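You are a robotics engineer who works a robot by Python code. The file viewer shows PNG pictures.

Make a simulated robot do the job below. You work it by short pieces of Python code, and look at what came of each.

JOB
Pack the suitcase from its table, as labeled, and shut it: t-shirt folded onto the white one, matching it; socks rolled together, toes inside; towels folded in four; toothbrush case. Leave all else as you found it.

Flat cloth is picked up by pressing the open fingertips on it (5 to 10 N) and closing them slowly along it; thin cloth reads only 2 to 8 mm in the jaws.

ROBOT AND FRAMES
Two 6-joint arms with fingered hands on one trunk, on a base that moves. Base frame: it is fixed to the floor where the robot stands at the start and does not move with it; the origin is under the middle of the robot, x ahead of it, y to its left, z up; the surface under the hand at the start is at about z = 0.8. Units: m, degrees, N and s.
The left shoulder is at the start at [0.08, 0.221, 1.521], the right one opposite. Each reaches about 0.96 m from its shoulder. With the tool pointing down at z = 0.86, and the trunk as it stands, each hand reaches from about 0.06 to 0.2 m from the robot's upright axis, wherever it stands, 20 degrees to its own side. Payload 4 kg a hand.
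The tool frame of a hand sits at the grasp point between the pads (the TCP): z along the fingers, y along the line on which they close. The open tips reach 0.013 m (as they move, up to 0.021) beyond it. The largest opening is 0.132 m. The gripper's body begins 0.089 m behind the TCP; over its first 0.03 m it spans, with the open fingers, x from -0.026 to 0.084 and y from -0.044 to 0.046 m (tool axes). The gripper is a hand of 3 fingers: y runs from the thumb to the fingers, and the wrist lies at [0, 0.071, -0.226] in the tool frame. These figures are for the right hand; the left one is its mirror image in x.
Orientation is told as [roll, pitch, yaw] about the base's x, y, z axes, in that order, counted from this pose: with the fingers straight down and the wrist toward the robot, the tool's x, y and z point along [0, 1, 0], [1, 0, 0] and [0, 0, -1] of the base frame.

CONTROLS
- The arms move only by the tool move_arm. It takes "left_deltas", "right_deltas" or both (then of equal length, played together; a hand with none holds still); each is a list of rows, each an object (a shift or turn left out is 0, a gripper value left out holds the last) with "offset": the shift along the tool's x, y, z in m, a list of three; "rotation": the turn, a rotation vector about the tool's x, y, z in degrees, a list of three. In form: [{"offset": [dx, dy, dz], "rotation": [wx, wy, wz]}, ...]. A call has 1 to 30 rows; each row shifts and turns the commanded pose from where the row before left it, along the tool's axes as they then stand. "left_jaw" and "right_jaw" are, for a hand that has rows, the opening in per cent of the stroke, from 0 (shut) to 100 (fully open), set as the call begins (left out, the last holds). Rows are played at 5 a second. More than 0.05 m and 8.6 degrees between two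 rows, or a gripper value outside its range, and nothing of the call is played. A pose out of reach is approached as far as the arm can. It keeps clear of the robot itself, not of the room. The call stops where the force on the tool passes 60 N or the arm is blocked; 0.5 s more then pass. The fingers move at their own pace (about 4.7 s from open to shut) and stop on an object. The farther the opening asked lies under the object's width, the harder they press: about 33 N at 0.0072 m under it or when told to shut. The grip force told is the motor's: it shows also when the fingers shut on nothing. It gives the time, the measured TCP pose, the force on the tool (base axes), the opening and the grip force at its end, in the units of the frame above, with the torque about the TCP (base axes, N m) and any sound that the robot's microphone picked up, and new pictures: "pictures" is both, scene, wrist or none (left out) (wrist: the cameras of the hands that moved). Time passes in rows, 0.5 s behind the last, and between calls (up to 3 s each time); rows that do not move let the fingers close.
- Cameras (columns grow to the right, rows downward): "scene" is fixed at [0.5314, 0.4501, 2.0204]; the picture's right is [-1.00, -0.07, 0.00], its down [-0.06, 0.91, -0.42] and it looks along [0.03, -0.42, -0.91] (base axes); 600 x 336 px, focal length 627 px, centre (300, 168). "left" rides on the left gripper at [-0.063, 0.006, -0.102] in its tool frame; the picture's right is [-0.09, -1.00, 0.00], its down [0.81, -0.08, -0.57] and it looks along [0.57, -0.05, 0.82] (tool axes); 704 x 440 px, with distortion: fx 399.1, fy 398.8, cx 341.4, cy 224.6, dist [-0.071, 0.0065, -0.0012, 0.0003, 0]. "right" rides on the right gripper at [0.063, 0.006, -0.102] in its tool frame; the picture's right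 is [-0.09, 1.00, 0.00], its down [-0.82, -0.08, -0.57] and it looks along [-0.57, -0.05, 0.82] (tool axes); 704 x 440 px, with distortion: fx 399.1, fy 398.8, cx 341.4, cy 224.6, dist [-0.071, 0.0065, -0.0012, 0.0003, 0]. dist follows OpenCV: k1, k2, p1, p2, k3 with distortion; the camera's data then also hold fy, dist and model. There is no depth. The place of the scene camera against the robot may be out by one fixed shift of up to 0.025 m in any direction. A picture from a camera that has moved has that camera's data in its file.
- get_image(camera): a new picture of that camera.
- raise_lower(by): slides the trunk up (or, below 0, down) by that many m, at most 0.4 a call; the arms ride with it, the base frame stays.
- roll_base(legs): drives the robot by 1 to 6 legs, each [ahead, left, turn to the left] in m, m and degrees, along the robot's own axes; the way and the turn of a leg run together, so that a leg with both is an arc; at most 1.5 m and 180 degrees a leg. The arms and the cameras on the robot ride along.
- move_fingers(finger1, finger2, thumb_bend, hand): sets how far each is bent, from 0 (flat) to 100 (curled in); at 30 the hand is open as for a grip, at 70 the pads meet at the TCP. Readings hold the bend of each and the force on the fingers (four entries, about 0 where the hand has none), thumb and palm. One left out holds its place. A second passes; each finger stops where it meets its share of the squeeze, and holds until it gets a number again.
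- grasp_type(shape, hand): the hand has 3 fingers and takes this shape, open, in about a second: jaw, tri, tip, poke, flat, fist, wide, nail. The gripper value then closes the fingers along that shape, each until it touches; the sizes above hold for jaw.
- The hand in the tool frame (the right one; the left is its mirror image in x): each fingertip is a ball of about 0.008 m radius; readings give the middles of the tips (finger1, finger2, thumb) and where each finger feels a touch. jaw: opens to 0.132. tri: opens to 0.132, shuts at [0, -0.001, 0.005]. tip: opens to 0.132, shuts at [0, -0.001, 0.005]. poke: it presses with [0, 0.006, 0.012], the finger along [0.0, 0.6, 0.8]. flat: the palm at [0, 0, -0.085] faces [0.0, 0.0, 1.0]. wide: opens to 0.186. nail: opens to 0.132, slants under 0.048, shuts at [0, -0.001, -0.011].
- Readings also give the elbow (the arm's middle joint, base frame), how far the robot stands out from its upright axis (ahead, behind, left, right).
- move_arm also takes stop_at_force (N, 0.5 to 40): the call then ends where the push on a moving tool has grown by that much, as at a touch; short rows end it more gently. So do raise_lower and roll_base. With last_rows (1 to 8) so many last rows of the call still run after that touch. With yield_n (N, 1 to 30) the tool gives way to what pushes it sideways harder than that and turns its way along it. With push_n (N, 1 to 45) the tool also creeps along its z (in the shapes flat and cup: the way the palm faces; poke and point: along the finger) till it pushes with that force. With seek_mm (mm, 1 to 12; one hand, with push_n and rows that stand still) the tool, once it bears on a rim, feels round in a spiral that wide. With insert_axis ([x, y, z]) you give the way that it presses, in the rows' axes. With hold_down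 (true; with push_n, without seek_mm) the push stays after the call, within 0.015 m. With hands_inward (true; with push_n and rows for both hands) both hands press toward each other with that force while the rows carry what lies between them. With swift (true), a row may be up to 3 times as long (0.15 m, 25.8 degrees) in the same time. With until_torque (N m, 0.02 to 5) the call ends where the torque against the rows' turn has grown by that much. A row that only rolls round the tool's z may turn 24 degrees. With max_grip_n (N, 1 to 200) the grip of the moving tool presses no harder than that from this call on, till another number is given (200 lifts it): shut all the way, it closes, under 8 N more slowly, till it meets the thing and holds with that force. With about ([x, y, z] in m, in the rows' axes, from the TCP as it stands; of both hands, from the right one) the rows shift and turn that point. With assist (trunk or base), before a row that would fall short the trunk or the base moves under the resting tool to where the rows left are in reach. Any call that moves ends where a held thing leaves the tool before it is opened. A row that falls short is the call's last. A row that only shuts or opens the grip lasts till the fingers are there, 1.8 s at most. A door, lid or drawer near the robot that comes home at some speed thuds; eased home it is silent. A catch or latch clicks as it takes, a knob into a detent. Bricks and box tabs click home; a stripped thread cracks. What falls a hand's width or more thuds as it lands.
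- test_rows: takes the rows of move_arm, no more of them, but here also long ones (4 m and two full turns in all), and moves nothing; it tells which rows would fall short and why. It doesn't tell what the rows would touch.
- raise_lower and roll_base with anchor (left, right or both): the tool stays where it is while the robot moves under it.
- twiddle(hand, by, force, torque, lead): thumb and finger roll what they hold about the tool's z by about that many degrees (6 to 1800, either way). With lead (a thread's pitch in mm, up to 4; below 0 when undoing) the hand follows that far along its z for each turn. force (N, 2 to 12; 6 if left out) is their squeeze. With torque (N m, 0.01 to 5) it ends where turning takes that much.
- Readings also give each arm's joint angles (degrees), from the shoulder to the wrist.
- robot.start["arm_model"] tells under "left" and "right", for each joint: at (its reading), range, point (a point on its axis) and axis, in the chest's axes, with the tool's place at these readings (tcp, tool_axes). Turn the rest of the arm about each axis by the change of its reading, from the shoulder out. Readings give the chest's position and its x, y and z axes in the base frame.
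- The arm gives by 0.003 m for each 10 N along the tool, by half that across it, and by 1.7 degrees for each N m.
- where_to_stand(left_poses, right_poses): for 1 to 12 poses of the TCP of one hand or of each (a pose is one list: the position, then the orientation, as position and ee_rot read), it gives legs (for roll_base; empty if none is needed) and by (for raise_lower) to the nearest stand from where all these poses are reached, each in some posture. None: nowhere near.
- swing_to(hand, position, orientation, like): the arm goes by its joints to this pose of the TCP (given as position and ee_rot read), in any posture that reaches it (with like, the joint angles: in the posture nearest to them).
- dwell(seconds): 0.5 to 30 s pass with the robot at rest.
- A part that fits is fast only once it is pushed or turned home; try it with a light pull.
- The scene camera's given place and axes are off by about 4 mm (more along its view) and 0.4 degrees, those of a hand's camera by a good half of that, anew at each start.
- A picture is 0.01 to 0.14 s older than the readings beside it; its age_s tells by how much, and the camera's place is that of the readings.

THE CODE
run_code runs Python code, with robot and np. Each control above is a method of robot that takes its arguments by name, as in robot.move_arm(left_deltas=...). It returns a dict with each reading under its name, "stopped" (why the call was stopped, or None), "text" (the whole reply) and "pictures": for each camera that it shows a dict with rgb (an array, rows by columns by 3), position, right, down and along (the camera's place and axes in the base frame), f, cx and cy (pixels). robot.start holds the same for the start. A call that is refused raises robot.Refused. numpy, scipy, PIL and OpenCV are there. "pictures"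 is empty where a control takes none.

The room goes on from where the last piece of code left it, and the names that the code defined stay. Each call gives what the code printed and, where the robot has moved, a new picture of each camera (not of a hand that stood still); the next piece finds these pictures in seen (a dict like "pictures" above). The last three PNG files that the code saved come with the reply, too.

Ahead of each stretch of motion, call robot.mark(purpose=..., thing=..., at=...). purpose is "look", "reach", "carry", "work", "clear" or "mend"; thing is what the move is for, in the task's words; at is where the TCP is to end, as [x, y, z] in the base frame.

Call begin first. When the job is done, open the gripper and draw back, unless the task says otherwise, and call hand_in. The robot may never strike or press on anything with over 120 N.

Request:
begin()

```text
The code runs in /workdir/runs/start0.
time_s: 0.0
left_position: [0.5327, 0.6871, 1.1303]
left_ee_rot: [21.5, -19.5, -3.8]
left_force: [0.0, 0.0, 0.0]
left_wrist_torque: [0.0, 0.0, 0.0]
left_opening: 0.1318
left_grip_force: 0.0
left_shape: jaw
left_bend: [30.0, 30.0, 30.0]
left_finger forces: [0.1, 0.1, 0.0, 0.1, 0.0, 0.0]
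left_fingertips: [[-0.012, 0.074, 0.0046], [0.0124, 0.0737, 0.005], [-0.0004, -0.0748, 0.0039]]
left_joint angles: [41.1, 37.0, 0.0, 78.0, -30.4, -115.4, -47.1]
left_elbow: [0.273, 0.389, 1.244]
right_position: [0.6609, -0.1669, 0.986]
right_ee_rot: [-0.1, 0.1, 0.0]
right_force: [0.0, 0.0, 0.0]
right_wrist_torque: [0.0, 0.0, 0.0]
right_opening: 0.1318
right_grip_force: 0.0
right_shape: jaw
right_bend: [30.0, 30.0, 30.0]
right_finger forces: [0.0, 0.0, 0.0, 0.0, 0.0, 0.1]
right_fingertips: [[0.012, 0.0746, 0.0054], [-0.0127, 0.0741, 0.0045], [0.0, -0.0746, 0.0034]]
right_joint angles: [-4.6, 54.5, 0.0, 21.4, 3.3, -115.7, 5.0]
right_elbow: [0.406, -0.194, 1.334]
trunk travel left (down, up): [-0.773, 0.067]
robot x, y, heading: [0.0011, 0.0005, 0.0]
stands out: [0.79, 0.29, 0.71, 0.3]
chest position: [0.0053, 0.0019, 1.5204]
chest axes: [[1.0, 0.0, -0.0035], [0.0, 1.0, -0.0013], [0.0035, 0.0013, 1.0]]
at 0 s; pictures: scene, right, left
```

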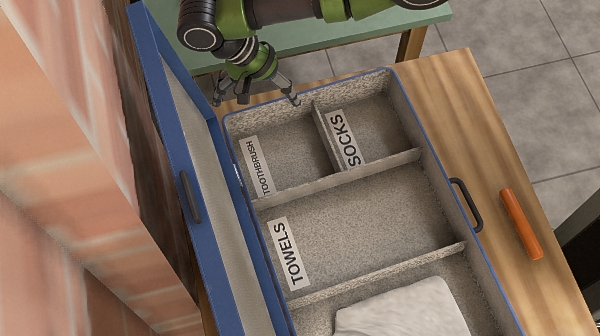

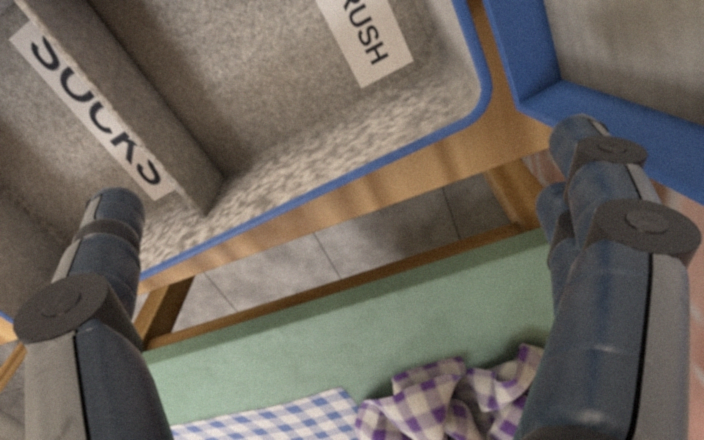

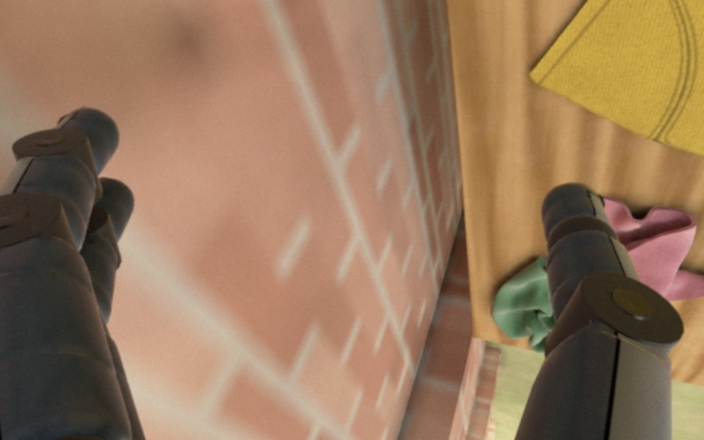

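```python
import json
from PIL import Image
s=robot.start
for k,v in s.items():
    if k not in('pictures','text'): print(k, v)
for c,p in s['pictures'].items():
    print(c,{k:(v if k!='rgb' else v.shape) for k,v in p.items()})
im=Image.fromarray(s['pictures']['scene']['rgb']).resize((1800,1008),Image.LANCZOS); im.save('scene.png')
print([m for m in dir(robot) if not m.startswith('_')])
```

```text
stopped None
time_s 0.0
left_position [0.5327, 0.6871, 1.1303]
left_ee_rot [21.5, -19.5, -3.8]
left_force [0.0, 0.0, 0.0]
left_wrist_torque [0.0, 0.0, 0.0]
left_opening 0.1318
left_grip_force 0.0
left_shape jaw
left_bend [30.0, 30.0, 30.0]
left_finger forces [0.1, 0.1, 0.0, 0.1, 0.0, 0.0]
left_fingertips [[-0.012, 0.074, 0.0046], [0.0124, 0.0737, 0.005], [-0.0004, -0.0748, 0.0039]]
left_joint angles [41.1, 37.0, 0.0, 78.0, -30.4, -115.4, -47.1]
left_elbow [0.273, 0.389, 1.244]
right_position [0.6609, -0.1669, 0.986]
right_ee_rot [-0.1, 0.1, 0.0]
right_force [0.0, 0.0, 0.0]
right_wrist_torque [0.0, 0.0, 0.0]
right_opening 0.1318
right_grip_force 0.0
right_shape jaw
right_bend [30.0, 30.0, 30.0]
right_finger forces [0.0, 0.0, 0.0, 0.0, 0.0, 0.1]
right_fingertips [[0.012, 0.0746, 0.0054], [-0.0127, 0.0741, 0.0045], [0.0, -0.0746, 0.0034]]
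right_joint angles [-4.6, 54.5, 0.0, 21.4, 3.3, -115.7, 5.0]
right_elbow [0.406, -0.194, 1.334]
trunk travel left (down, up) [-0.773, 0.067]
robot x, y, heading [0.0011, 0.0005, 0.0]
stands out [0.79, 0.29, 0.71, 0.3]
chest position [0.0053, 0.0019, 1.5204]
chest axes [[1.0, 0.0, -0.0035], [0.0, 1.0, -0.0013], [0.0035, 0.0013, 1.0]]
arm_model {'left': {'at': [41.06, 37.04, 0.0, 77.97, -30.39, -115.42, -47.13], 'range': [[-107.0, 107.0], [-66.0, 124.0], [0.0, 0.0], [2.0, 147.0], [-164.0, 164.0], [-115.0, 115.0], [-172.0, 172.0]], 'point': [[0.0744, 0.2188, 0.1043], [0.0747, 0.2189, 0.0007], [0.1261, 0.2636, -0.0889], [0.2689, 0.3876, -0.2749], [0.3557, 0.4632, -0.2626], [0.5143, 0.6015, -0.1635], [0.4903, 0.623, -0.2257]], 'axis': [[-0.0035, -0.0013, 1.0], [0.6569, -0.754, 0.0013], [0.0, 0.0, 0.0], [0.6569, -0.754, 0.0013], [-0.6818, -0.5947, -0.426], [0.7295, -0.5093, -0.4566], [0.3419, -0.3066, 0.8883]], 'slides': [False, False, False, False, False, False, False], 'tcp': [0.5248, 0.6843, -0.3847], 'tool_axes': [[-0.0622, 0.9358, 0.3469], [0.9381, -0.0639, 0.3405], [0.3408, 0.3466, -0.8739]]}, 'right': {'at': [-4.64, 54.52, 0.0, 21.41, 3.33, -115.71, 5.01], 'range': [[-107.0, 107.0], [-66.0, 124.0], [0.0, 0.0], [2.0, 147.0], [-164.0, 164.0], [-115.0, 115.0], [-172.0, 172.0]], 'point': [[0.0744, -0.2229, 0.1037], [0.0747, -0.2227, 0.0001], [0.1663, -0.2152, -0.0648], [0.4017, -0.196, -0.1854], [0.4985, -0.1881, -0.2485], [0.7236, -0.1698, -0.3043], [0.6789, -0.1697, -0.3581]], 'axis': [[0.0035, 0.0013, -1.0], [0.0809, -0.9967, -0.001], [0.0, 0.0, 0.0], [0.0809, -0.9967, -0.001], [0.9677, 0.0787, -0.2397], [0.0668, -0.9961, -0.0574], [-0.639, 0.0015, -0.7692]], 'slides': [False, False, False, False, False, False, False], 'tcp': [0.654, -0.1694, -0.5302], 'tool_axes': [[0.0004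, 1.0, 0.0016], [1.0, -0.0004, 0.005], [0.005, 0.0016, -1.0]]}}
scene {'position': array([0.5314, 0.4501, 2.0204]), 'right': array([-0.9977, -0.0682,  0.    ]), 'down': array([-0.0619,  0.9052, -0.4204]), 'along': array([ 0.0287, -0.4195, -0.9073]), 'f': 627.0, 'cx': 300.0, 'cy': 168.0, 'age_s': 0.104, 'rgb': (336, 600, 3)}
right {'position': array([ 0.6666, -0.1033,  1.0882]), 'right': array([ 0.9956, -0.0945, -0.0012]), 'down': array([-0.0765, -0.8139,  0.5759]), 'along': array([-0.0554, -0.5733, -0.8175]), 'f': 399.1, 'cx': 341.4, 'cy': 224.6, 'fy': 398.8, 'dist': array([-0.071 ,  0.0065, -0.0012,  0.0003,  0.    ]), 'model': 'radial', 'age_s': 0.043, 'rgb': (440, 704, 3)}
left {'position': array([0.5081, 0.5914, 1.1999]), 'right': array([-0.9306, -0.0229, -0.3653]), 'down': array([-0.3124,  0.5699,  0.76  ]), 'along': array([ 0.1907,  0.8214, -0.5375]), 'f': 399.1, 'cx': 341.4, 'cy': 224.6, 'fy': 398.8, 'dist': array([-0.071 ,  0.0065, -0.0012,  0.0003,  0.    ]), 'model': 'radial', 'age_s': 0.048, 'rgb': (440, 704, 3)}
['Refused', 'start']
at 0 s; pictures: scene.png
```

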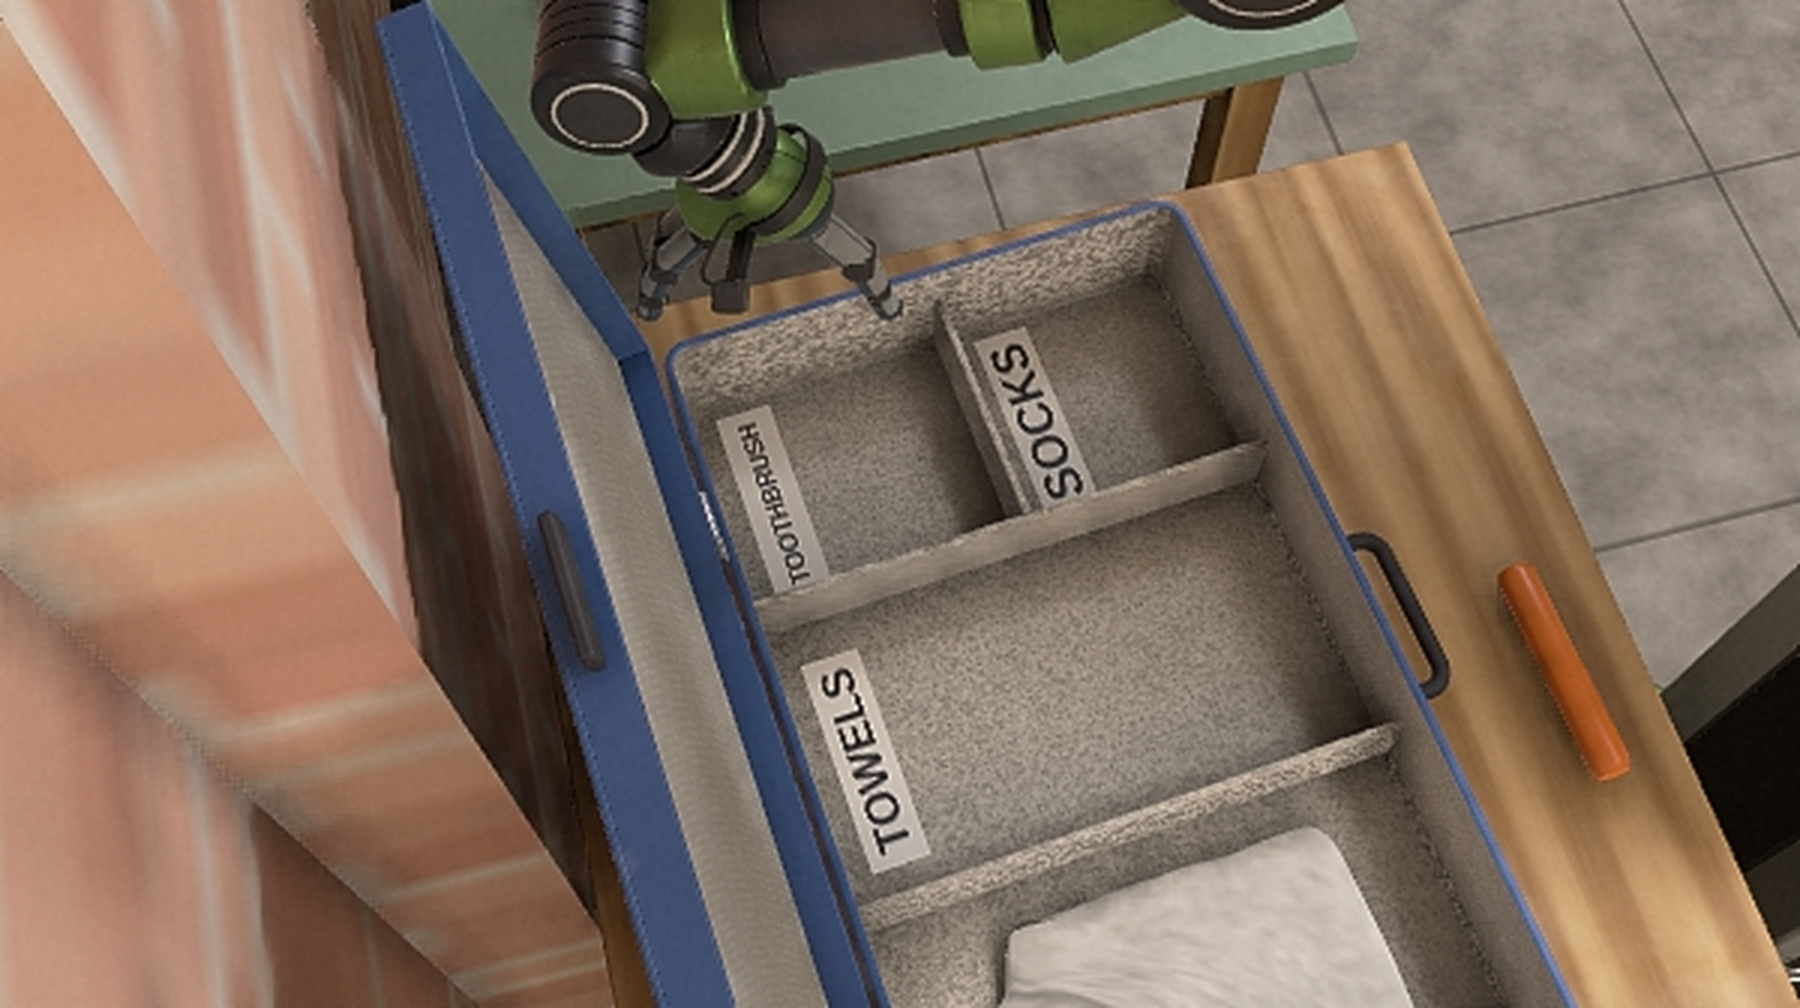

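```python
import cv2
from scipy.spatial.transform import Rotation as Rot
np.set_printoptions(precision=4,suppress=True,linewidth=150)
def ray(p,u,v):
    if 'dist' in p:
        K=np.array([[p['f'],0,p['cx']],[0,p['fy'],p['cy']],[0,0,1]])
        x,y=cv2.undistortPoints(np.array([[[u,v]]],float),K,np.array(p['dist'],float))[0,0]
    else:
        x=(u-p['cx'])/p['f']; y=(v-p['cy'])/p['f']
    d=x*np.array(p['right'])+y*np.array(p['down'])+np.array(p['along'])
    return d/np.linalg.norm(d)
def hit(p,u,v,z):
    d=ray(p,u,v); o=np.array(p['position']); return o+d*(z-o[2])/d[2]
def proj(p,P):
    P=np.atleast_2d(np.array(P,float))-np.array(p['position'])
    c=np.stack([P@p['right'],P@p['down'],P@p['along']],1)
    x=c[:,0]/c[:,2]; y=c[:,1]/c[:,2]
    if 'dist' in p:
        k1,k2,p1,p2,k3=p['dist']; r2=x*x+y*y; g=1+k1*r2+k2*r2*r2+k3*r2**3
        xd=x*g+2*p1*x*y+p2*(r2+2*x*x); yd=y*g+p1*(r2+2*y*y)+2*p2*x*y
        out=np.stack([p['f']*xd+p['cx'],p['fy']*yd+p['cy']],1)
        out[(r2>2.5)]=-1e4
    else: out=np.stack([p['f']*x+p['cx'],p['f']*y+p['cy']],1)
    out[c[:,2]<=0.01]=-1e4
    return out
def tri(obs):
    A=np.zeros((3,3));b=np.zeros(3)
    for p,u,v in obs:
        d=ray(p,u,v);M=np.eye(3)-np.outer(d,d);A+=M;b+=M@np.array(p['position'])
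    X=np.linalg.solve(A,b)
    return X,[float(np.linalg.norm(np.cross(X-p['position'],ray(p,u,v)))) for p,u,v in obs]
P0=robot.start['pictures']; S0=P0['scene']
for n,(u,v,z) in dict(tcorner=(1405,143,.8),tedge=(1800,965,.8),tside=(665,310,.8),brushA=(1515,565,.81),brushB=(1612,778,.81),green=(1355,40,.8),green2=(570,205,.8),
   tback=(590,900,.8)).items():
    print(n,hit(S0,u/3,v/3,z))
L0=P0['left'];R0=P0['right']
for n,(u,v) in dict(corner=(472,338),back=(448,0),end=(704,388),sleeve=(531,75),green=(520,300),pink=(660,250)).items():
    print(n,hit(L0,u,v,.8))
print(tri([(S0,718/3,420/3),(R0,365,88)]),tri([(S0,768/3,404/3),(R0,365,88)]),tri([(S0,718/3,420/3),(R0,412,60)]))
print(tri([(S0,940/3,305/3),(R0,207,215)]))
print(tri([(S0,1022/3,327/3),(R0,150,202)]),tri([(S0,975/3,341/3),(R0,177,187)]))
print(tri([(S0,672/3,358/3),(R0,482,105)]))
```

```text
tcorner [ 0.1959 -0.4528  0.8   ]
tedge [-0.0289  0.1719  0.8   ]
tside [ 0.757  -0.2623  0.8   ]
brushA [ 0.1377 -0.092   0.81  ]
brushB [0.084  0.0584 0.81  ]
green [ 0.2317 -0.5511  0.8   ]
green2 [ 0.8415 -0.3506  0.8   ]
tback [0.7521 0.1833 0.8   ]
corner [0.3185 1.4818 0.8   ]
back [0.5512 0.7718 0.8   ]
end [-0.1084  1.3448  0.8   ]
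sleeve [0.4515 0.826  0.8   ]
green [0.2978 1.252  0.8   ]
pink [0.2003 1.016  0.8   ]
(array([ 0.6903, -0.1756,  0.8119]), [0.017619038080346292, 0.017619038080346518]) (array([ 0.6739, -0.1894,  0.7965]), [0.0015182807197636659, 0.0015182807197635742]) (array([ 0.7073, -0.1702,  0.8047]), [0.0007856606461041183, 0.0007856606461042015])
(array([ 0.5506, -0.2569,  0.8418]), [0.000951446957051031, 0.0009514469570513544])
(array([ 0.4892, -0.2619,  0.8072]), [0.00020845458850509072, 0.00020845458850497122]) (array([ 0.5234, -0.2431,  0.8178]), [0.0015609933083036074, 0.0015609933083035963])
(array([ 0.7332, -0.1775,  0.8817]), [0.0008890276045122858, 0.000889027604512136])
at 0 s; pictures: none, as the robot has not moved
```

```python
AM=robot.start['arm_model']
B0=np.array([[0,1,0],[1,0,0],[0,0,-1]],float).T
def rpy2R(r): return Rot.from_euler('xyz',r,degrees=True).as_matrix()@B0
def R2rpy(R): return Rot.from_matrix(R@B0.T).as_euler('xyz',degrees=True)
print(rpy2R(robot.start['left_ee_rot']).T, AM['left']['tool_axes'])
JI=[0,1,3,4,5,6]
def rotm(a,t):
    a=a/np.linalg.norm(a);K=np.array([[0,-a[2],a[1]],[a[2],0,-a[0]],[-a[1],a[0],0]]);return np.eye(3)+np.sin(t)*K+(1-np.cos(t))*K@K
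def fk(h,q):
    m=AM[h];R=np.eye(3);t=np.zeros(3);pts=[];axs=[]
    for k,j in enumerate(JI):
        a=np.array(m['axis'][j]);p=np.array(m['point'][j])
        pts.append(R@p+t);axs.append(R@a)
        r=rotm(a,np.radians(q[k]-m['at'][j]))
        t=t+R@(p-r@p);R=R@r
    return R@np.array(m['tcp'])+t,R@np.array(m['tool_axes']).T,np.array(pts),np.array(axs)
for h in('left','right'):
    p,R,pts,axs=fk(h,[0,0,0,0,0,0]);print(h,p,'\n',R.T,'\n',pts,'\n',axs)
    print('wrist in tool',R.T@(pts[4]-p),'axis7 in tool',R.T@axs[5])
```

```text
[[-0.0604  0.9365  0.3455]
 [ 0.9406 -0.0625  0.3338]
 [ 0.3342  0.3451 -0.8771]] [[-0.0622, 0.9358, 0.3469], [0.9381, -0.0639, 0.3405], [0.3408, 0.3466, -0.8739]]
left [ 0.169   0.2202 -0.9343] 
 [[-0.0001  1.      0.0012]
 [ 0.7637 -0.0007  0.6456]
 [ 0.6455  0.001  -0.7637]] 
 [[ 0.0744  0.2188  0.1043]
 [ 0.0747  0.2189  0.0007]
 [ 0.114   0.2194 -0.3742]
 [ 0.0765  0.2195 -0.4838]
 [ 0.0774  0.2198 -0.7164]
 [ 0.0776  0.22   -0.7864]] 
 [[-0.0035 -0.0013  1.    ]
 [ 0.0001 -1.     -0.0013]
 [ 0.0001 -1.     -0.0013]
 [-0.0036 -0.0013  1.    ]
 [ 0.     -1.     -0.0013]
 [-0.0036 -0.0012  1.    ]]
wrist in tool [-0.0001  0.0707 -0.2256] axis7 in tool [-0.      0.6428 -0.766 ]
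right [ 0.1687 -0.2216 -0.9348] 
 [[ 0.      1.      0.0012]
 [ 0.7638 -0.0008  0.6454]
 [ 0.6454  0.0009 -0.7638]] 
 [[ 0.0744 -0.2229  0.1037]
 [ 0.0747 -0.2227  0.0001]
 [ 0.114  -0.2222 -0.3747]
 [ 0.0764 -0.2221 -0.4843]
 [ 0.0772 -0.2218 -0.7169]
 [ 0.0774 -0.2218 -0.7869]] 
 [[ 0.0035  0.0013 -1.    ]
 [ 0.     -1.     -0.0013]
 [ 0.     -1.     -0.0013]
 [ 0.0034  0.0012 -1.    ]
 [-0.     -1.     -0.0012]
 [ 0.0034  0.0012 -1.    ]]
wrist in tool [-0.      0.0707 -0.2256] axis7 in tool [ 0.     -0.6428  0.766 ]
at 0 s; pictures: none, as the robot has not moved
```

```python
LIM=np.array([[-107,107],[-66,124],[2,147],[-164,164],[-115,115],[-172,172]],float)
WT=np.array([0,0.0707,-0.2256])
RT0=np.array([[0,1,0],[.766,0,.6428],[.6428,0,-.766]]).T
def Rz(t): return rotm(np.array([0,0,1.]),np.radians(t))
def Ry(t): return rotm(np.array([0,1.,0]),np.radians(t))
def Rx(t): return rotm(np.array([1.,0,0]),np.radians(t))
def wrap(a): return (a+180)%360-180
def ik(h,p,R,base=(0,0,0),cz=1.52):
    # all solutions: (q, margin, elbow, wrist) in the base frame
    Rb=Rz(base[2]);o=np.array([base[0],base[1],cz])+Rb@np.array([.004,0,0])
    pc=Rb.T@(np.array(p)-o);Rc=Rb.T@R
    sg=1 if h=='left' else -1
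    S=np.array([.0747,sg*.2208,0]);W=pc+Rc@WT;d=W-S
    a=np.array([.038,-.375]);b=np.array([-.038,-.342]);la=np.linalg.norm(a);lb=np.linalg.norm(b)
    out=[]
    for flip in(0,1):
        phi=np.degrees(np.arctan2(d[1],d[0]));r=np.hypot(d[0],d[1])
        if flip: phi=wrap(phi+180);r=-r
        D=np.hypot(r,d[2]);c=(D*D-la*la-lb*lb)/(2*la*lb)
        if abs(c)>1: continue
        aa=np.degrees(np.arctan2(a[0],-a[1]));ab=np.degrees(np.arctan2(b[0],-b[1]))
        g=np.degrees(np.arccos(c));q4=g+aa-ab
        t=np.degrees(np.arctan2(r,-d[2]))-np.degrees(np.arctan2(lb*np.sin(np.radians(g)),la+lb*np.cos(np.radians(g))))
        q2=t-aa
        R3=Rz(phi)@Ry(-(q2+q4));M=R3.T@Rc@RT0.T
        for s6 in(-1,1):
            be=s6*np.arccos(np.clip(M[2,2],-1,1));sb=np.sin(be) if abs(np.sin(be))>1e-6 else 1e-6
            al=np.arctan2(M[1,2]/sb,M[0,2]/sb);ga=np.arctan2(M[2,1]/sb,-M[2,0]/sb)
            q=np.array([sg*phi,q2,q4,sg*np.degrees(al),-np.degrees(be),sg*np.degrees(ga)])
            mg=min((q-LIM[:,0]).min(),(LIM[:,1]-q).min(),g)
            E=S+Rz(phi)@np.array([la*np.sin(np.radians(t)),0,-la*np.cos(np.radians(t))])
            out.append((q,mg,Rb@E+o,Rb@W+o))
    out.sort(key=lambda x:-x[1]);return out
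for h in('left','right'):
    for o in ik(h,robot.start[h+'_position'],rpy2R(robot.start[h+'_ee_rot']))[:2]: print(h,o)
# map: right hand, tool down at z=.81
for cz in(1.52,1.35,1.2):
  for yaw in(0,45,90,135,-45,-90,-135):
    print('cz',cz,'yaw',yaw,'(cols y=+0.4..-0.8)')
    for x in(.7,.6,.5,.4,.3,.2,.1):
        row=''
        for y in np.arange(.4,-.81,-.1):
            so=[o for o in ik('right',[x,y,.81],rpy2R([0,0,yaw]),cz=cz)]
            n=any(o[1]>3 and o[0][4]<0 for o in so);f=any(o[1]>3 and o[0][4]>0 for o in so)
            row+='B' if n and f else 'n' if n else 'f' if f else '.'
        print(x,row,end=' | ')
    print()
```

```text
left (array([ 40.7868,  37.8392,  76.1981, 149.6607, 114.8625, 133.5441]), np.float64(0.13745633713773486), array([0.2756, 0.3907, 1.2472]), array([0.5238, 0.6048, 1.3518]))
left (array([  40.7868,   37.8392,   76.1981,  -30.3393, -114.8625,  -46.4559]), np.float64(0.13745633713773486), array([0.2756, 0.3907, 1.2472]), array([0.5238, 0.6048, 1.3518]))
cz 1.52 yaw 0 (cols y=+0.4..-0.8)
0.7 ............. | 0.6 ............. | 0.5 .....nnnn.... | 0.4 ...BB...nB... | 0.3 ..BBB....BB.. | 0.2 ..BBBB..BBBB. | 0.1 .BBBBBnBBBBB. | 
cz 1.52 yaw 45 (cols y=+0.4..-0.8)
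0.7 ............. | 0.6 ............. | 0.5 .....nBBBB... | 0.4 ...n..BBBBB.. | 0.3 .......BBBBB. | 0.2 ..n...nBBBBB. | 0.1 ..BB.nnBBBBB. | 
cz 1.52 yaw 90 (cols y=+0.4..-0.8)
0.7 ............. | 0.6 ......BBB.... | 0.5 ....BBBBBBB.. | 0.4 ...BBBBBBBBB. | 0.3 ...BBBBBBBBB. | 0.2 ..n..BBBBBBnB | 0.1 ..n...BBn.... | 
cz 1.52 yaw 135 (cols y=+0.4..-0.8)
0.7 ............. | 0.6 .....BBBBB... | 0.5 ...BBBBBBn... | 0.4 ...BBBBBB..n. | 0.3 ..BBBBBBnnnB. | 0.2 ..BBBBBBnBBB. | 0.1 ..BBBBBBBBBBB | 
cz 1.52 yaw -45 (cols y=+0.4..-0.8)
0.7 ............. | 0.6 ............. | 0.5 ....BBBBn.... | 0.4 ..BBBBB..n... | 0.3 ..BBBBB...n.. | 0.2 .BBBBBB...n.. | 0.1 .BBBBBnnnBB.. | 
cz 1.52 yaw -90 (cols y=+0.4..-0.8)
0.7 ............. | 0.6 .....BB...... | 0.5 ...BBBBBB.... | 0.4 ..BBBBBBBB... | 0.3 .BBBBBBBBBn.. | 0.2 .nnBBBBB..n.. | 0.1 ....nBnn..... | 
cz 1.52 yaw -135 (cols y=+0.4..-0.8)
0.7 ............. | 0.6 ....BBBBB.... | 0.5 ...nBBBBBB... | 0.4 ..n.nBBBBBB.. | 0.3 .BBn.BBBBBB.. | 0.2 .BBBB.BBBBB.. | 0.1 .BBBBB.BBBBB. | 
cz 1.35 yaw 0 (cols y=+0.4..-0.8)
0.7 ............. | 0.6 ............. | 0.5 ..B.......... | 0.4 ...........B. | 0.3 .B........... | 0.2 .B.........BB | 0.1 BBB.......BBB | 
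cz 1.35 yaw 45 (cols y=+0.4..-0.8)
0.7 ............. | 0.6 ........BB... | 0.5 .........BBB. | 0.4 .........BBBB | 0.3 .........BBBB | 0.2 ........BBBBB | 0.1 .......BBBBBB | 
cz 1.35 yaw 90 (cols y=+0.4..-0.8)
0.7 ......BBB.... | 0.6 ....BBBBBBB.. | 0.5 ..B...BBBBBB. | 0.4 .......BBBBBB | 0.3 .......BBBBBn | 0.2 .......BBBnnn | 0.1 .......Bn.... | 
cz 1.35 yaw 135 (cols y=+0.4..-0.8)
0.7 ....BBBBBB... | 0.6 ...BBBBBBnn.. | 0.5 ..BBBBBBnn..n | 0.4 .BBBBBBBn..nn | 0.3 .B..BBBB..nnB | 0.2 ......BnnnBBB | 0.1 ........BBBBB | 
cz 1.35 yaw -45 (cols y=+0.4..-0.8)
0.7 ............. | 0.6 ...BB........ | 0.5 ..BB......... | 0.4 .BBB......... | 0.3 BBBBB........ | 0.2 BBBBB........ | 0.1 BBBBBB....... | 
cz 1.35 yaw -90 (cols y=+0.4..-0.8)
0.7 ....BBBB..... | 0.6 ..BBBBBBBB... | 0.5 .BBBBBB...... | 0.4 BBBBBBB...... | 0.3 nnBBBBB...... | 0.2 nnnnBBB...... | 0.1 .....B....... | 
cz 1.35 yaw -135 (cols y=+0.4..-0.8)
0.7 ...nBBBBB.... | 0.6 ...nnBBBBBB.. | 0.5 ....nBBBBBBB. | 0.4 nn..nBBBBBBB. | 0.3 Bnnn.nBBB..B. | 0.2 BBBBn.BB....B | 0.1 BBBBB........ | 
cz 1.2 yaw 0 (cols y=+0.4..-0.8)
0.7 ............. | 0.6 ............. | 0.5 ............. | 0.4 ............B | 0.3 B............ | 0.2 ............. | 0.1 B............ | 
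cz 1.2 yaw 45 (cols y=+0.4..-0.8)
0.7 ............. | 0.6 ..........B.. | 0.5 ...........B. | 0.4 ...........BB | 0.3 ...........BB | 0.2 ..........BBB | 0.1 ..........BBB | 
cz 1.2 yaw 90 (cols y=+0.4..-0.8)
0.7 ....B.BBBBB.. | 0.6 ........BBBB. | 0.5 ........BBBBB | 0.4 .........BBBB | 0.3 ........BBBnn | 0.2 ..........nnn | 0.1 ............. | 
cz 1.2 yaw 135 (cols y=+0.4..-0.8)
0.7 ...BBBBBBnn.. | 0.6 ..BBBBBBnn... | 0.5 .BB..BBBn.... | 0.4 ......BBn...n | 0.3 B.........nnn | 0.2 ..........BBB | 0.1 ..........BBB | 
cz 1.2 yaw -45 (cols y=+0.4..-0.8)
0.7 ....B........ | 0.6 ..B.......... | 0.5 .BB.......... | 0.4 BB........... | 0.3 BB........... | 0.2 BBB.......... | 0.1 BBBB......... | 
cz 1.2 yaw -90 (cols y=+0.4..-0.8)
0.7 ...BBBBBB.... | 0.6 .BBBBB....... | 0.5 BBBBB........ | 0.4 BBBBB........ | 0.3 nnBBB........ | 0.2 nnnn......... | 0.1 ............. | 
cz 1.2 yaw -135 (cols y=+0.4..-0.8)
0.7 ..nnnBBBBB... | 0.6 ...nnBBBBBB.. | 0.5 n...nBBBB..B. | 0.4 nn...BB.....B | 0.3 nnn.......... | 0.2 BBBB......... | 0.1 BBBB......... |
at 0 s; pictures: none, as the robot has not moved
```

```python
from scipy.spatial.transform import Slerp
TH=19.0
def T2B(u,v,z=None):
    c,s=np.cos(np.radians(TH)),np.sin(np.radians(TH));o=[u*c-v*s,u*s+v*c]
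    return np.array(o+([z] if z is not None else []))
def B2T(p): return Rz(-TH)@np.array(p)
for uv in[(465,205),(430,320),(400,440)]: print('wall foot',B2T(hit(L0,*uv,0)))
for uv in[(448,0),(460,170),(472,338),(704,388)]: print('table',B2T(hit(L0,*uv,.8)))
for uv in[(1405,143),(1600,550),(1800,965),(665,310),(590,900),(620,1000)]: print('tableS',B2T(hit(S0,uv[0]/3,uv[1]/3,.8)))
for uv in[(553,127),(130,295)]: print('tableR',B2T(hit(R0,*uv,.8)))
for uv in[(672,358),(1170,200),(1570,1000),(890,1000)]: print('rim',B2T(hit(S0,uv[0]/3,uv[1]/3,.885)))
ST=dict(robot.start)
def upd(r):
    global ST
    for k,v in r.items():
        if k not in('pictures',): ST[k]=v
    return r
def pose(h): return np.array(ST[h+'_position'],float),rpy2R(ST[h+'_ee_rot'])
def basep(): return tuple(ST['robot x, y, heading'])
def czn(): return ST['chest position'][2]
def qnow(h): return np.array(ST[h+'_joint angles'])[JI]
def brief(r,hs=('left','right')):
    print('t',r.get('time_s'),'stopped',r.get('stopped'),'base',r.get('robot x, y, heading'),'cz',r.get('chest position',[0,0,0])[2])
    for h in hs:
        print(' ',h,'T',B2T(r[h+'_position']),'rpy',r[h+'_ee_rot'],'F',r[h+'_force'],'open',r[h+'_opening'],'grip',r[h+'_grip_force'],'q',r[h+'_joint angles'])
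    for k in r:
        if 'sound' in k or 'heard' in k: print(' ',k,r[k])
def camR(h):
    if h=='left': Cm=np.array([[-0.09,-1,0],[.81,-.08,-.57],[.57,-.05,.82]]).T;o=np.array([-.063,.006,-.102])
    else: Cm=np.array([[-0.09,1,0],[-.82,-.08,-.57],[-.57,-.05,.82]]).T;o=np.array([.063,.006,-.102])
    return o,Cm
def fakecam(h,p,R):
    o,Cm=camR(h);M=R@Cm;d=dict(P0[h]);d.update(position=p+R@o,right=M[:,0],down=M[:,1],along=M[:,2]);return d
def foot(h,p,R,z=.8):
    c=fakecam(h,p,R);return np.array([B2T(hit(c,u,v,z))[:2] for u,v in[(0,0),(704,0),(704,440),(0,440),(341,224)]])
def ori(yaw,tilt=0,tdir=0):
    # yaw against the table's axes; the fingers lean by tilt toward table direction tdir
    ax=Rz(TH+tdir)@np.array([0,-1.,0]);return rotm(ax,np.radians(tilt))@Rz(TH+yaw)@B0
print(ori(0,20,0)[:,2])
def interp(p0,R0_,wps,step=.045,ang=8.0):
    out=[];p,R=p0,R0_
    for w in wps:
        p1,R1=np.array(w[0],float),(w[1] if w[1] is not None else R)
        st=w[2] if len(w)>2 else step
        rv=Rot.from_matrix(R.T@R1).as_rotvec()
        n=max(1,int(np.ceil(max(np.linalg.norm(p1-p)/st,np.degrees(np.linalg.norm(rv))/ang)-1e-6)))
        for i in range(1,n+1): out.append((p+(p1-p)*i/n,R@Rot.from_rotvec(rv*i/n).as_matrix()))
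        p,R=p1,R1
    return out
def torows(p,R,path):
    rows=[]
    for p1,R1 in path:
        rows.append({'offset':[float(x) for x in R.T@(p1-p)],'rotation':[float(x) for x in np.degrees(Rot.from_matrix(R.T@R1).as_rotvec())]});p,R=p1,R1
    return rows
def track(h,path,q=None,base=None,cz=None,verbose=False):
    q=qnow(h) if q is None else q;base=base or basep();cz=cz or czn();mm=99;mj=0;um=-9;res=[]
    for p,R in path:
        so=ik(h,p,R,base,cz)
        if not so: res.append(None);mm=-99;continue
        o=min(so,key=lambda o:np.abs(o[0]-q).sum());mj=max(mj,np.abs(o[0]-q).max());q=o[0];mm=min(mm,o[1]);res.append(o)
        um=max(um,B2T(o[3])[0]+.06,B2T(p)[0]+.08)
        if verbose: print(B2T(p).round(3),q.round(0),round(o[1]),'W',B2T(o[3]).round(2),'E',B2T(o[2]).round(2))
    return dict(margin=round(mm,1),jump=round(mj,1),umax=round(um,3),q=q.round(0))
for yaw,tl,td,pos in[(30,15,0,(.36,.52,1.3)),(45,20,0,(.38,.6,1.35)),(60,25,0,(.38,.66,1.35)),(20,15,-60,(.38,.62,1.35)),(90,30,0,(.42,.66,1.35))]:
    R=ori(yaw,tl,td);p=T2B(*pos);pa=interp(*pose('left'),[(p,R)]);print(yaw,tl,td,pos,track('left',pa),len(pa));print(foot('left',p,R).round(2).tolist())
```

```text
wall foot [0.9804 1.7361 0.    ]
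wall foot [1.2859 2.9597 0.    ]
wall foot [2.4461 8.1681 0.    ]
table [0.7724 0.5503 0.8   ]
table [0.778  0.7718 0.8   ]
table [0.7836 1.2974 0.8   ]
table [0.3354 1.3068 0.8   ]
tableS [ 0.0378 -0.4919  0.8   ]
tableS [ 0.0332 -0.1301  0.8   ]
tableS [0.0287 0.172  0.8   ]
tableS [ 0.6304 -0.4945  0.8   ]
tableS [ 0.7708 -0.0715  0.8   ]
tableS [ 0.7647 -0.0036  0.8   ]
tableR [ 0.6984 -0.4831  0.8   ]
tableR [ 0.2755 -0.4905  0.8   ]
rim [ 0.6351 -0.4037  0.885 ]
rim [ 0.2618 -0.4376  0.885 ]
rim [0.2129 0.1608 0.885 ]
rim [0.6021 0.0559 0.885 ]
[ 0.3234  0.1114 -0.9397]
30 15 0 (0.36, 0.52, 1.3) {'margin': np.float64(-57.0), 'jump': np.float64(37.1), 'umax': np.float64(0.771), 'q': array([  79.,   36.,  119., -105., -172., -136.])} 10
[[1.01, 0.86], [0.14, 0.24], [-0.54, 0.68], [0.76, 2.45], [0.3, 0.79]]
45 20 0 (0.38, 0.6, 1.35) {'margin': np.float64(-63.1), 'jump': np.float64(65.5), 'umax': np.float64(0.773), 'q': array([  86.,   49.,  102.,   64., -178.,   37.])} 10
[[1.05, 1.12], [0.27, 0.21], [-0.44, 0.5], [0.35, 2.3], [0.3, 0.82]]
60 25 0 (0.38, 0.66, 1.35) {'margin': np.float64(-52.0), 'jump': np.float64(19.0), 'umax': np.float64(0.776), 'q': array([  92.,   53.,   89.,   62., -167.,   38.])} 11
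[[0.96, 1.27], [0.42, 0.18], [-0.29, 0.33], [0.09, 1.9], [0.3, 0.8]]
20 15 -60 (0.38, 0.62, 1.35) {'margin': np.float64(-49.5), 'jump': np.float64(14.0), 'umax': np.float64(0.773), 'q': array([  81.,   55.,   85.,  -79., -165., -121.])} 10
[[0.96, 0.71], [-0.05, 0.24], [-0.72, 0.93], [0.83, 1.7], [0.3, 0.81]]
90 30 0 (0.42, 0.66, 1.35) {'margin': np.float64(-40.0), 'jump': np.float64(12.9), 'umax': np.float64(0.787), 'q': array([  93.,   51.,   88.,   84., -147.,   76.])} 15
[[0.7, 1.23], [0.82, 0.01], [-0.02, -0.15], [-0.08, 1.23], [0.37, 0.63]]
at 0 s; pictures: none, as the robot has not moved
```

```python
def fkb(h,q,base=None,cz=None):
    base=base or basep();cz=cz or czn();sg=1 if h=='left' else -1
    Rb=Rz(base[2]);o=np.array([base[0],base[1],cz])+Rb@np.array([.004,0,0])
    S=np.array([.0747,sg*.2208,0]);R1=Rz(sg*q[0]);R2=R1@Ry(-q[1]);E=S+R2@np.array([.038,0,-.375]);R3=R2@Ry(-q[2]);W=E+R3@np.array([-.038,0,-.342])
    R=R3@Rz(sg*q[3])@Ry(-q[4])@Rz(sg*q[5])@RT0;p=W-R@WT
    return Rb@p+o,Rb@R,Rb@E+o,Rb@W+o
print(fkb('left',qnow('left'))[0],fkb('right',qnow('right'))[0])
def vis(h,p,R,pts):
    uv=proj(fakecam(h,p,R),pts);u,v=uv[:,0],uv[:,1]
    ok=(u>5)&(u<699)&(v>5)&(v<435)
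    if h=='left': ok&=~((u<140)&(v>100))&~((u>520)&(u<690)&(v>180))
    else: ok&=~((u>525)&(v>110))&~((u>10)&(u<170)&(v>185))
    return ok
G=np.array([T2B(u,v,.8) for u in np.linspace(.03,.78,9) for v in np.linspace(.15,1.3,12)])
rng=np.random.default_rng(0);q0=qnow('left');best=[]
def score(q):
    if (q<LIM[:,0]+6).any() or (q>LIM[:,1]-6).any(): return -9
    p,R,E,W=fkb('left',q);t=B2T(p)
    if t[0]>.66 or B2T(W)[0]>.66 or p[2]<1.1 or E[2]<1.0: return -9
    c=fakecam('left',p,R)
    return vis('left',p,R,G).mean()-.0009*np.abs(q-q0).sum()-.25*(1+c['along'][2])
for k in range(6):
    q=q0+rng.normal(0,25,6);s=score(q)
    for i in range(1500):
        q2=q+rng.normal(0,20 if i<600 else 5,6);s2=score(q2)
        if s2>s:q,s=q2,s2
    p,R,E,W=fkb('left',q);best.append((s,q));c=fakecam('left',p,R)
    print(round(s,3),q.round(),vis('left',p,R,G).mean().round(2),B2T(p),B2T(c['position']),B2T(c['along']),R2rpy(R).round())
```

```text
[0.5281 0.6864 1.1325] [ 0.6571 -0.1682  0.9877]
0.452 [  37.   35.   93.  -88. -106. -165.] 0.68 [0.5118 0.4959 1.306 ] [0.533  0.4346 1.407 ] [-0.1225  0.5124 -0.8498] [-43.  28. -74.]
0.665 [  79.  107.   42.   25. -106.  116.] 1.0 [0.494  0.7784 1.7461] [0.495  0.7776 1.8661] [-0.0142 -0.0471 -0.9987] [ -32.   -3. -168.]
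-9 [  56.   22.   47.  -14. -145.  -48.] 0.12 [0.3882 0.333  0.9095] [0.4491 0.3479 1.0119] [-0.5091 -0.0701 -0.8577] [-39.  28.  18.]
0.344 [  57.  -14.  140.   18. -106.   36.] 0.65 [0.4718 0.4097 1.1402] [0.4637 0.3311 1.2306] [ 0.0137  0.6558 -0.7546] [-35. -44. 109.]
0.453 [  29.   30.   99.  -90. -104. -165.] 0.7 [0.5232 0.4453 1.2998] [0.5347 0.3767 1.3976] [-0.0431  0.5663 -0.8229] [-43.  31. -81.]
0.516 [  76.  105.   20.  -47. -103. -165.] 0.8 [0.3818 0.7804 1.6236] [0.3753 0.7712 1.7431] [ 0.1062  0.0891 -0.9902] [-28.   1. -58.]
at 0 s; pictures: none, as the robot has not moved
```

```python
def jpath(h,qs,step=.045,ang=7.5,n=None):
    # joint-space way from the present reading through qs, as TCP poses (model offset faded out)
    q0=qnow(h);p0,R0_=pose(h);pm,Rm,_,_=fkb(h,q0);dp=p0-pm;dR=Rot.from_matrix(R0_@Rm.T).as_rotvec()
    Q=[q0]
    for q in qs: Q+= [Q[-1]+(np.array(q)-Q[-1])*t for t in np.linspace(0,1,121)[1:]]
    F=[fkb(h,q)[:2] for q in Q]
    c=[0]
    for a,b in zip(F[:-1],F[1:]): c.append(c[-1]+max(np.linalg.norm(a[0]-b[0])/step,np.degrees(Rot.from_matrix(a[1].T@b[1]).magnitude())/ang))
    c=np.array(c);n=n or int(np.ceil(c[-1]));Q=np.array(Q);out=[]
    for i in range(1,n+1):
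        q=np.array([np.interp(c[-1]*i/n,c,Q[:,k]) for k in range(6)]);p,R,_,_=fkb(h,q);w=1-i/n
        out.append((p+dp*w,Rot.from_rotvec(dR*w).as_matrix()@R))
    return out
def score(q):
    if (q<LIM[:,0]+8).any() or (q>LIM[:,1]-8).any() or q[2]<25: return -9
    p,R,E,W=fkb('left',q);t=B2T(p)
    if t[0]>.6 or B2T(W)[0]>.6 or p[2]<1.1 or E[2]<1.0 or p[2]>1.62: return -9
    c=fakecam('left',p,R)
    return vis('left',p,R,G).mean()-.0012*np.abs(q-q0).sum()-.2*(1+c['along'][2])
for k in range(10):
    q=np.array([70,90,40,-40,-103,rng.uniform(-160,120)])+rng.normal(0,5,6);s=score(q)
    for i in range(1200):
        q2=q+rng.normal(0,12 if i<500 else 3,6);s2=score(q2)
        if s2>s:q,s=q2,s2
    p,R,E,W=fkb('left',q);c=fakecam('left',p,R)
    print(round(s,3),q.round(),vis('left',p,R,G).mean().round(2),B2T(p),B2T(c['position']),B2T(c['along']),R2rpy(R).round())
```

```text
0.233 [  70.   46.   81.   18. -107.   62.] 0.51 [0.5938 0.7451 1.264 ] [0.6278 0.6964 1.3683] [-0.3275  0.3751 -0.8671] [-31. -33. 143.]
0.13 [  81.   61.   33.  -12. -107.  -44.] 0.34 [0.4915 0.8022 1.125 ] [0.4821 0.7307 1.221 ] [ 0.0519  0.634  -0.7714] [  0. -23.  39.]
0.204 [  64.   37.   76.    1. -105.   37.] 0.45 [0.5978 0.7091 1.139 ] [0.642  0.6321 1.2198] [-0.4176  0.6271 -0.6573] [ -9. -46. 107.]
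0.511 [  62.   89.   54.   -9. -103.  126.] 0.88 [0.5895 0.7365 1.6074] [0.6158 0.7315 1.7244] [-0.2091 -0.0116 -0.9777] [ -37.  -15. -149.]
0.186 [  52.    5.  114.  -12. -104.   20.] 0.51 [0.5405 0.5359 1.1025] [0.5549 0.4296 1.1564] [-0.1708  0.8871 -0.4285] [ 10. -57.  69.]
0.363 [  61.   52.   78.  -70. -103. -164.] 0.62 [0.4525 0.6849 1.3585] [0.4645 0.6435 1.4706] [-0.0471  0.3552 -0.9335] [-33.  18. -60.]
0.164 [  73.   63.   25.  -38. -106.  -78.] 0.38 [0.4734 0.7418 1.1122] [0.4663 0.6905 1.2204] [ 0.0732  0.474  -0.8774] [-6.  1.  2.]
0.212 [ 68. -24. 139.  24. -96.  16.] 0.61 [0.4339 0.4057 1.1014] [0.4112 0.3255 1.1877] [ 0.136   0.6765 -0.7237] [-40. -46. 106.]
0.376 [  69.   76.   49.  -57. -106. -163.] 0.68 [0.4456 0.7544 1.4462] [0.452  0.7384 1.565 ] [-0.0004  0.1465 -0.9891] [-33.   5. -57.]
0.478 [  75.   78.   72.   13. -106.  116.] 0.83 [0.5197 0.792  1.5619] [0.5319 0.7836 1.681 ] [-0.1041  0.0154 -0.9943] [ -36.   -9. -163.]
at 0 s; pictures: none, as the robot has not moved
```

```python
q=[74,92,38,-48,-104,-160]
pa=jpath('left',[q]);print(len(pa),track('left',pa,verbose=True));p,R=pa[-1];print(vis('left',p,R,G).mean(),foot('left',p,R))
rows=torows(*pose('left'),pa);print(robot.test_rows(left_deltas=rows)['text'])
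```

```text
[0.73  0.508 1.159] [  44.   42.   73.  -32. -114.  -56.] 1 W [0.7  0.44 1.38] E [0.4  0.3  1.27]
[0.727 0.539 1.187] [  46.   47.   70.  -33. -113.  -66.] 2 W [0.7  0.47 1.41] E [0.41 0.32 1.29]
[0.718 0.57  1.216] [  49.   51.   67.  -35. -112.  -75.] 3 W [0.7  0.5  1.44] E [0.42 0.34 1.31]
[0.706 0.598 1.245] [  52.   55.   64.  -36. -111.  -83.] 4 W [0.69 0.53 1.47] E [0.43 0.36 1.34]
[0.689 0.625 1.274] [  54.   59.   61.  -37. -111.  -92.] 4 W [0.69 0.56 1.5 ] E [0.43 0.38 1.36]
[0.67  0.65  1.303] [  56.   63.   58.  -39. -110.  -99.] 5 W [0.68 0.58 1.53] E [0.43 0.4  1.38]
[0.648 0.674 1.332] [  58.   67.   56.  -40. -109. -107.] 6 W [0.66 0.61 1.56] E [0.42 0.41 1.41]
[0.624 0.695 1.36 ] [  61.   70.   53.  -41. -108. -114.] 7 W [0.65 0.63 1.59] E [0.42 0.43 1.43]
[0.599 0.714 1.388] [  63.   73.   51.  -42. -108. -121.] 7 W [0.63 0.65 1.61] E [0.42 0.44 1.45]
[0.572 0.731 1.417] [  65.   77.   49.  -43. -107. -128.] 8 W [0.62 0.67 1.64] E [0.41 0.45 1.47]
[0.543 0.746 1.445] [  67.   80.   47.  -44. -106. -135.] 9 W [0.6  0.68 1.66] E [0.4  0.46 1.49]
[0.514 0.759 1.474] [  69.   83.   44.  -45. -106. -141.] 9 W [0.58 0.69 1.69] E [0.39 0.47 1.51]
[0.484 0.771 1.502] [  70.   86.   42.  -46. -105. -148.] 10 W [0.56 0.71 1.71] E [0.38 0.48 1.53]
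[0.454 0.78  1.531] [  72.   89.   40.  -47. -105. -154.] 10 W [0.55 0.72 1.74] E [0.37 0.48 1.55]
[0.423 0.788 1.559] [  74.   92.   38.  -48. -104. -160.] 11 W [0.53 0.72 1.76] E [0.36 0.49 1.57]
15 {'margin': np.float64(1.0), 'jump': np.float64(9.4), 'umax': np.float64(0.81), 'q': array([  74.,   92.,   38.,  -48., -104., -160.])}
0.6481481481481481 [[ 0.372   0.147 ]
 [-0.2252  1.586 ]
 [ 0.8855  2.3996]
 [ 1.3837  0.3063]
 [ 0.5748  0.9404]]
every row is in reach
left fingertips at the last pose, as now bent (base frame): [[0.172, 0.813, 1.553], [0.19, 0.827, 1.545], [0.098, 0.942, 1.563]]
at 0 s; pictures: scene
```

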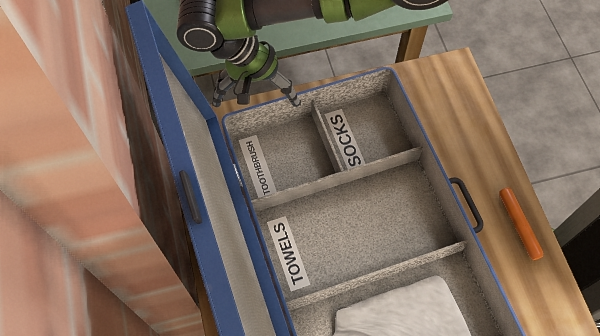

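```python
q=[76,103,26,-47,-105,-163]
pa=jpath('left',[[60,54,64,-36,-111,-85],q]);print(len(pa),track('left',pa),[B2T(p)[0].round(3) for p,R in pa[:5]]);p,R=pa[-1];print(vis('left',p,R,G).mean(),foot('left',p,R))
rows=torows(*pose('left'),pa)
robot.mark(purpose='look',thing='t-shirt, socks and towels on the table',at=[float(x) for x in p])
r=upd(robot.move_arm(left_deltas=rows,pictures='wrist'));brief(r)
PIC={}
PIC['L1']=robot.get_image(camera='left')['pictures']['left']
Image.fromarray(PIC['L1']['rgb']).resize((1760,1100),Image.LANCZOS).save('a.png')
```

```text
17 {'margin': np.float64(0.9), 'jump': np.float64(8.0), 'umax': np.float64(0.8), 'q': array([  76.,  103.,   26.,  -47., -105., -163.])} [np.float64(0.72), np.float64(0.708), np.float64(0.692), np.float64(0.673), np.float64(0.651)]
0.75 [[ 0.3101  0.0058]
 [-0.3057  1.5603]
 [ 0.8108  2.2676]
 [ 1.403   0.2087]
 [ 0.5291  0.8903]]
t 4.3 stopped None base [0.0011, 0.0005, 0.0] cz 1.5205
  left T [0.3917 0.7786 1.6255] rpy [-24.1, 2.1, -55.9] F [2.0, -0.8, 0.1] open 0.1318 grip 0.0 q [76.4, 102.8, 0.0, 27.2, -46.8, -105.4, -164.0]
  right T [ 0.5707 -0.3729  0.9865] rpy [-0.1, 0.2, 0.0] F [0.0, 0.4, 0.4] open 0.1318 grip 0.1 q [-4.6, 55.7, 0.0, 19.0, 3.2, -114.6, 4.8]
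at 4 s; pictures: scene, left, a.png
```

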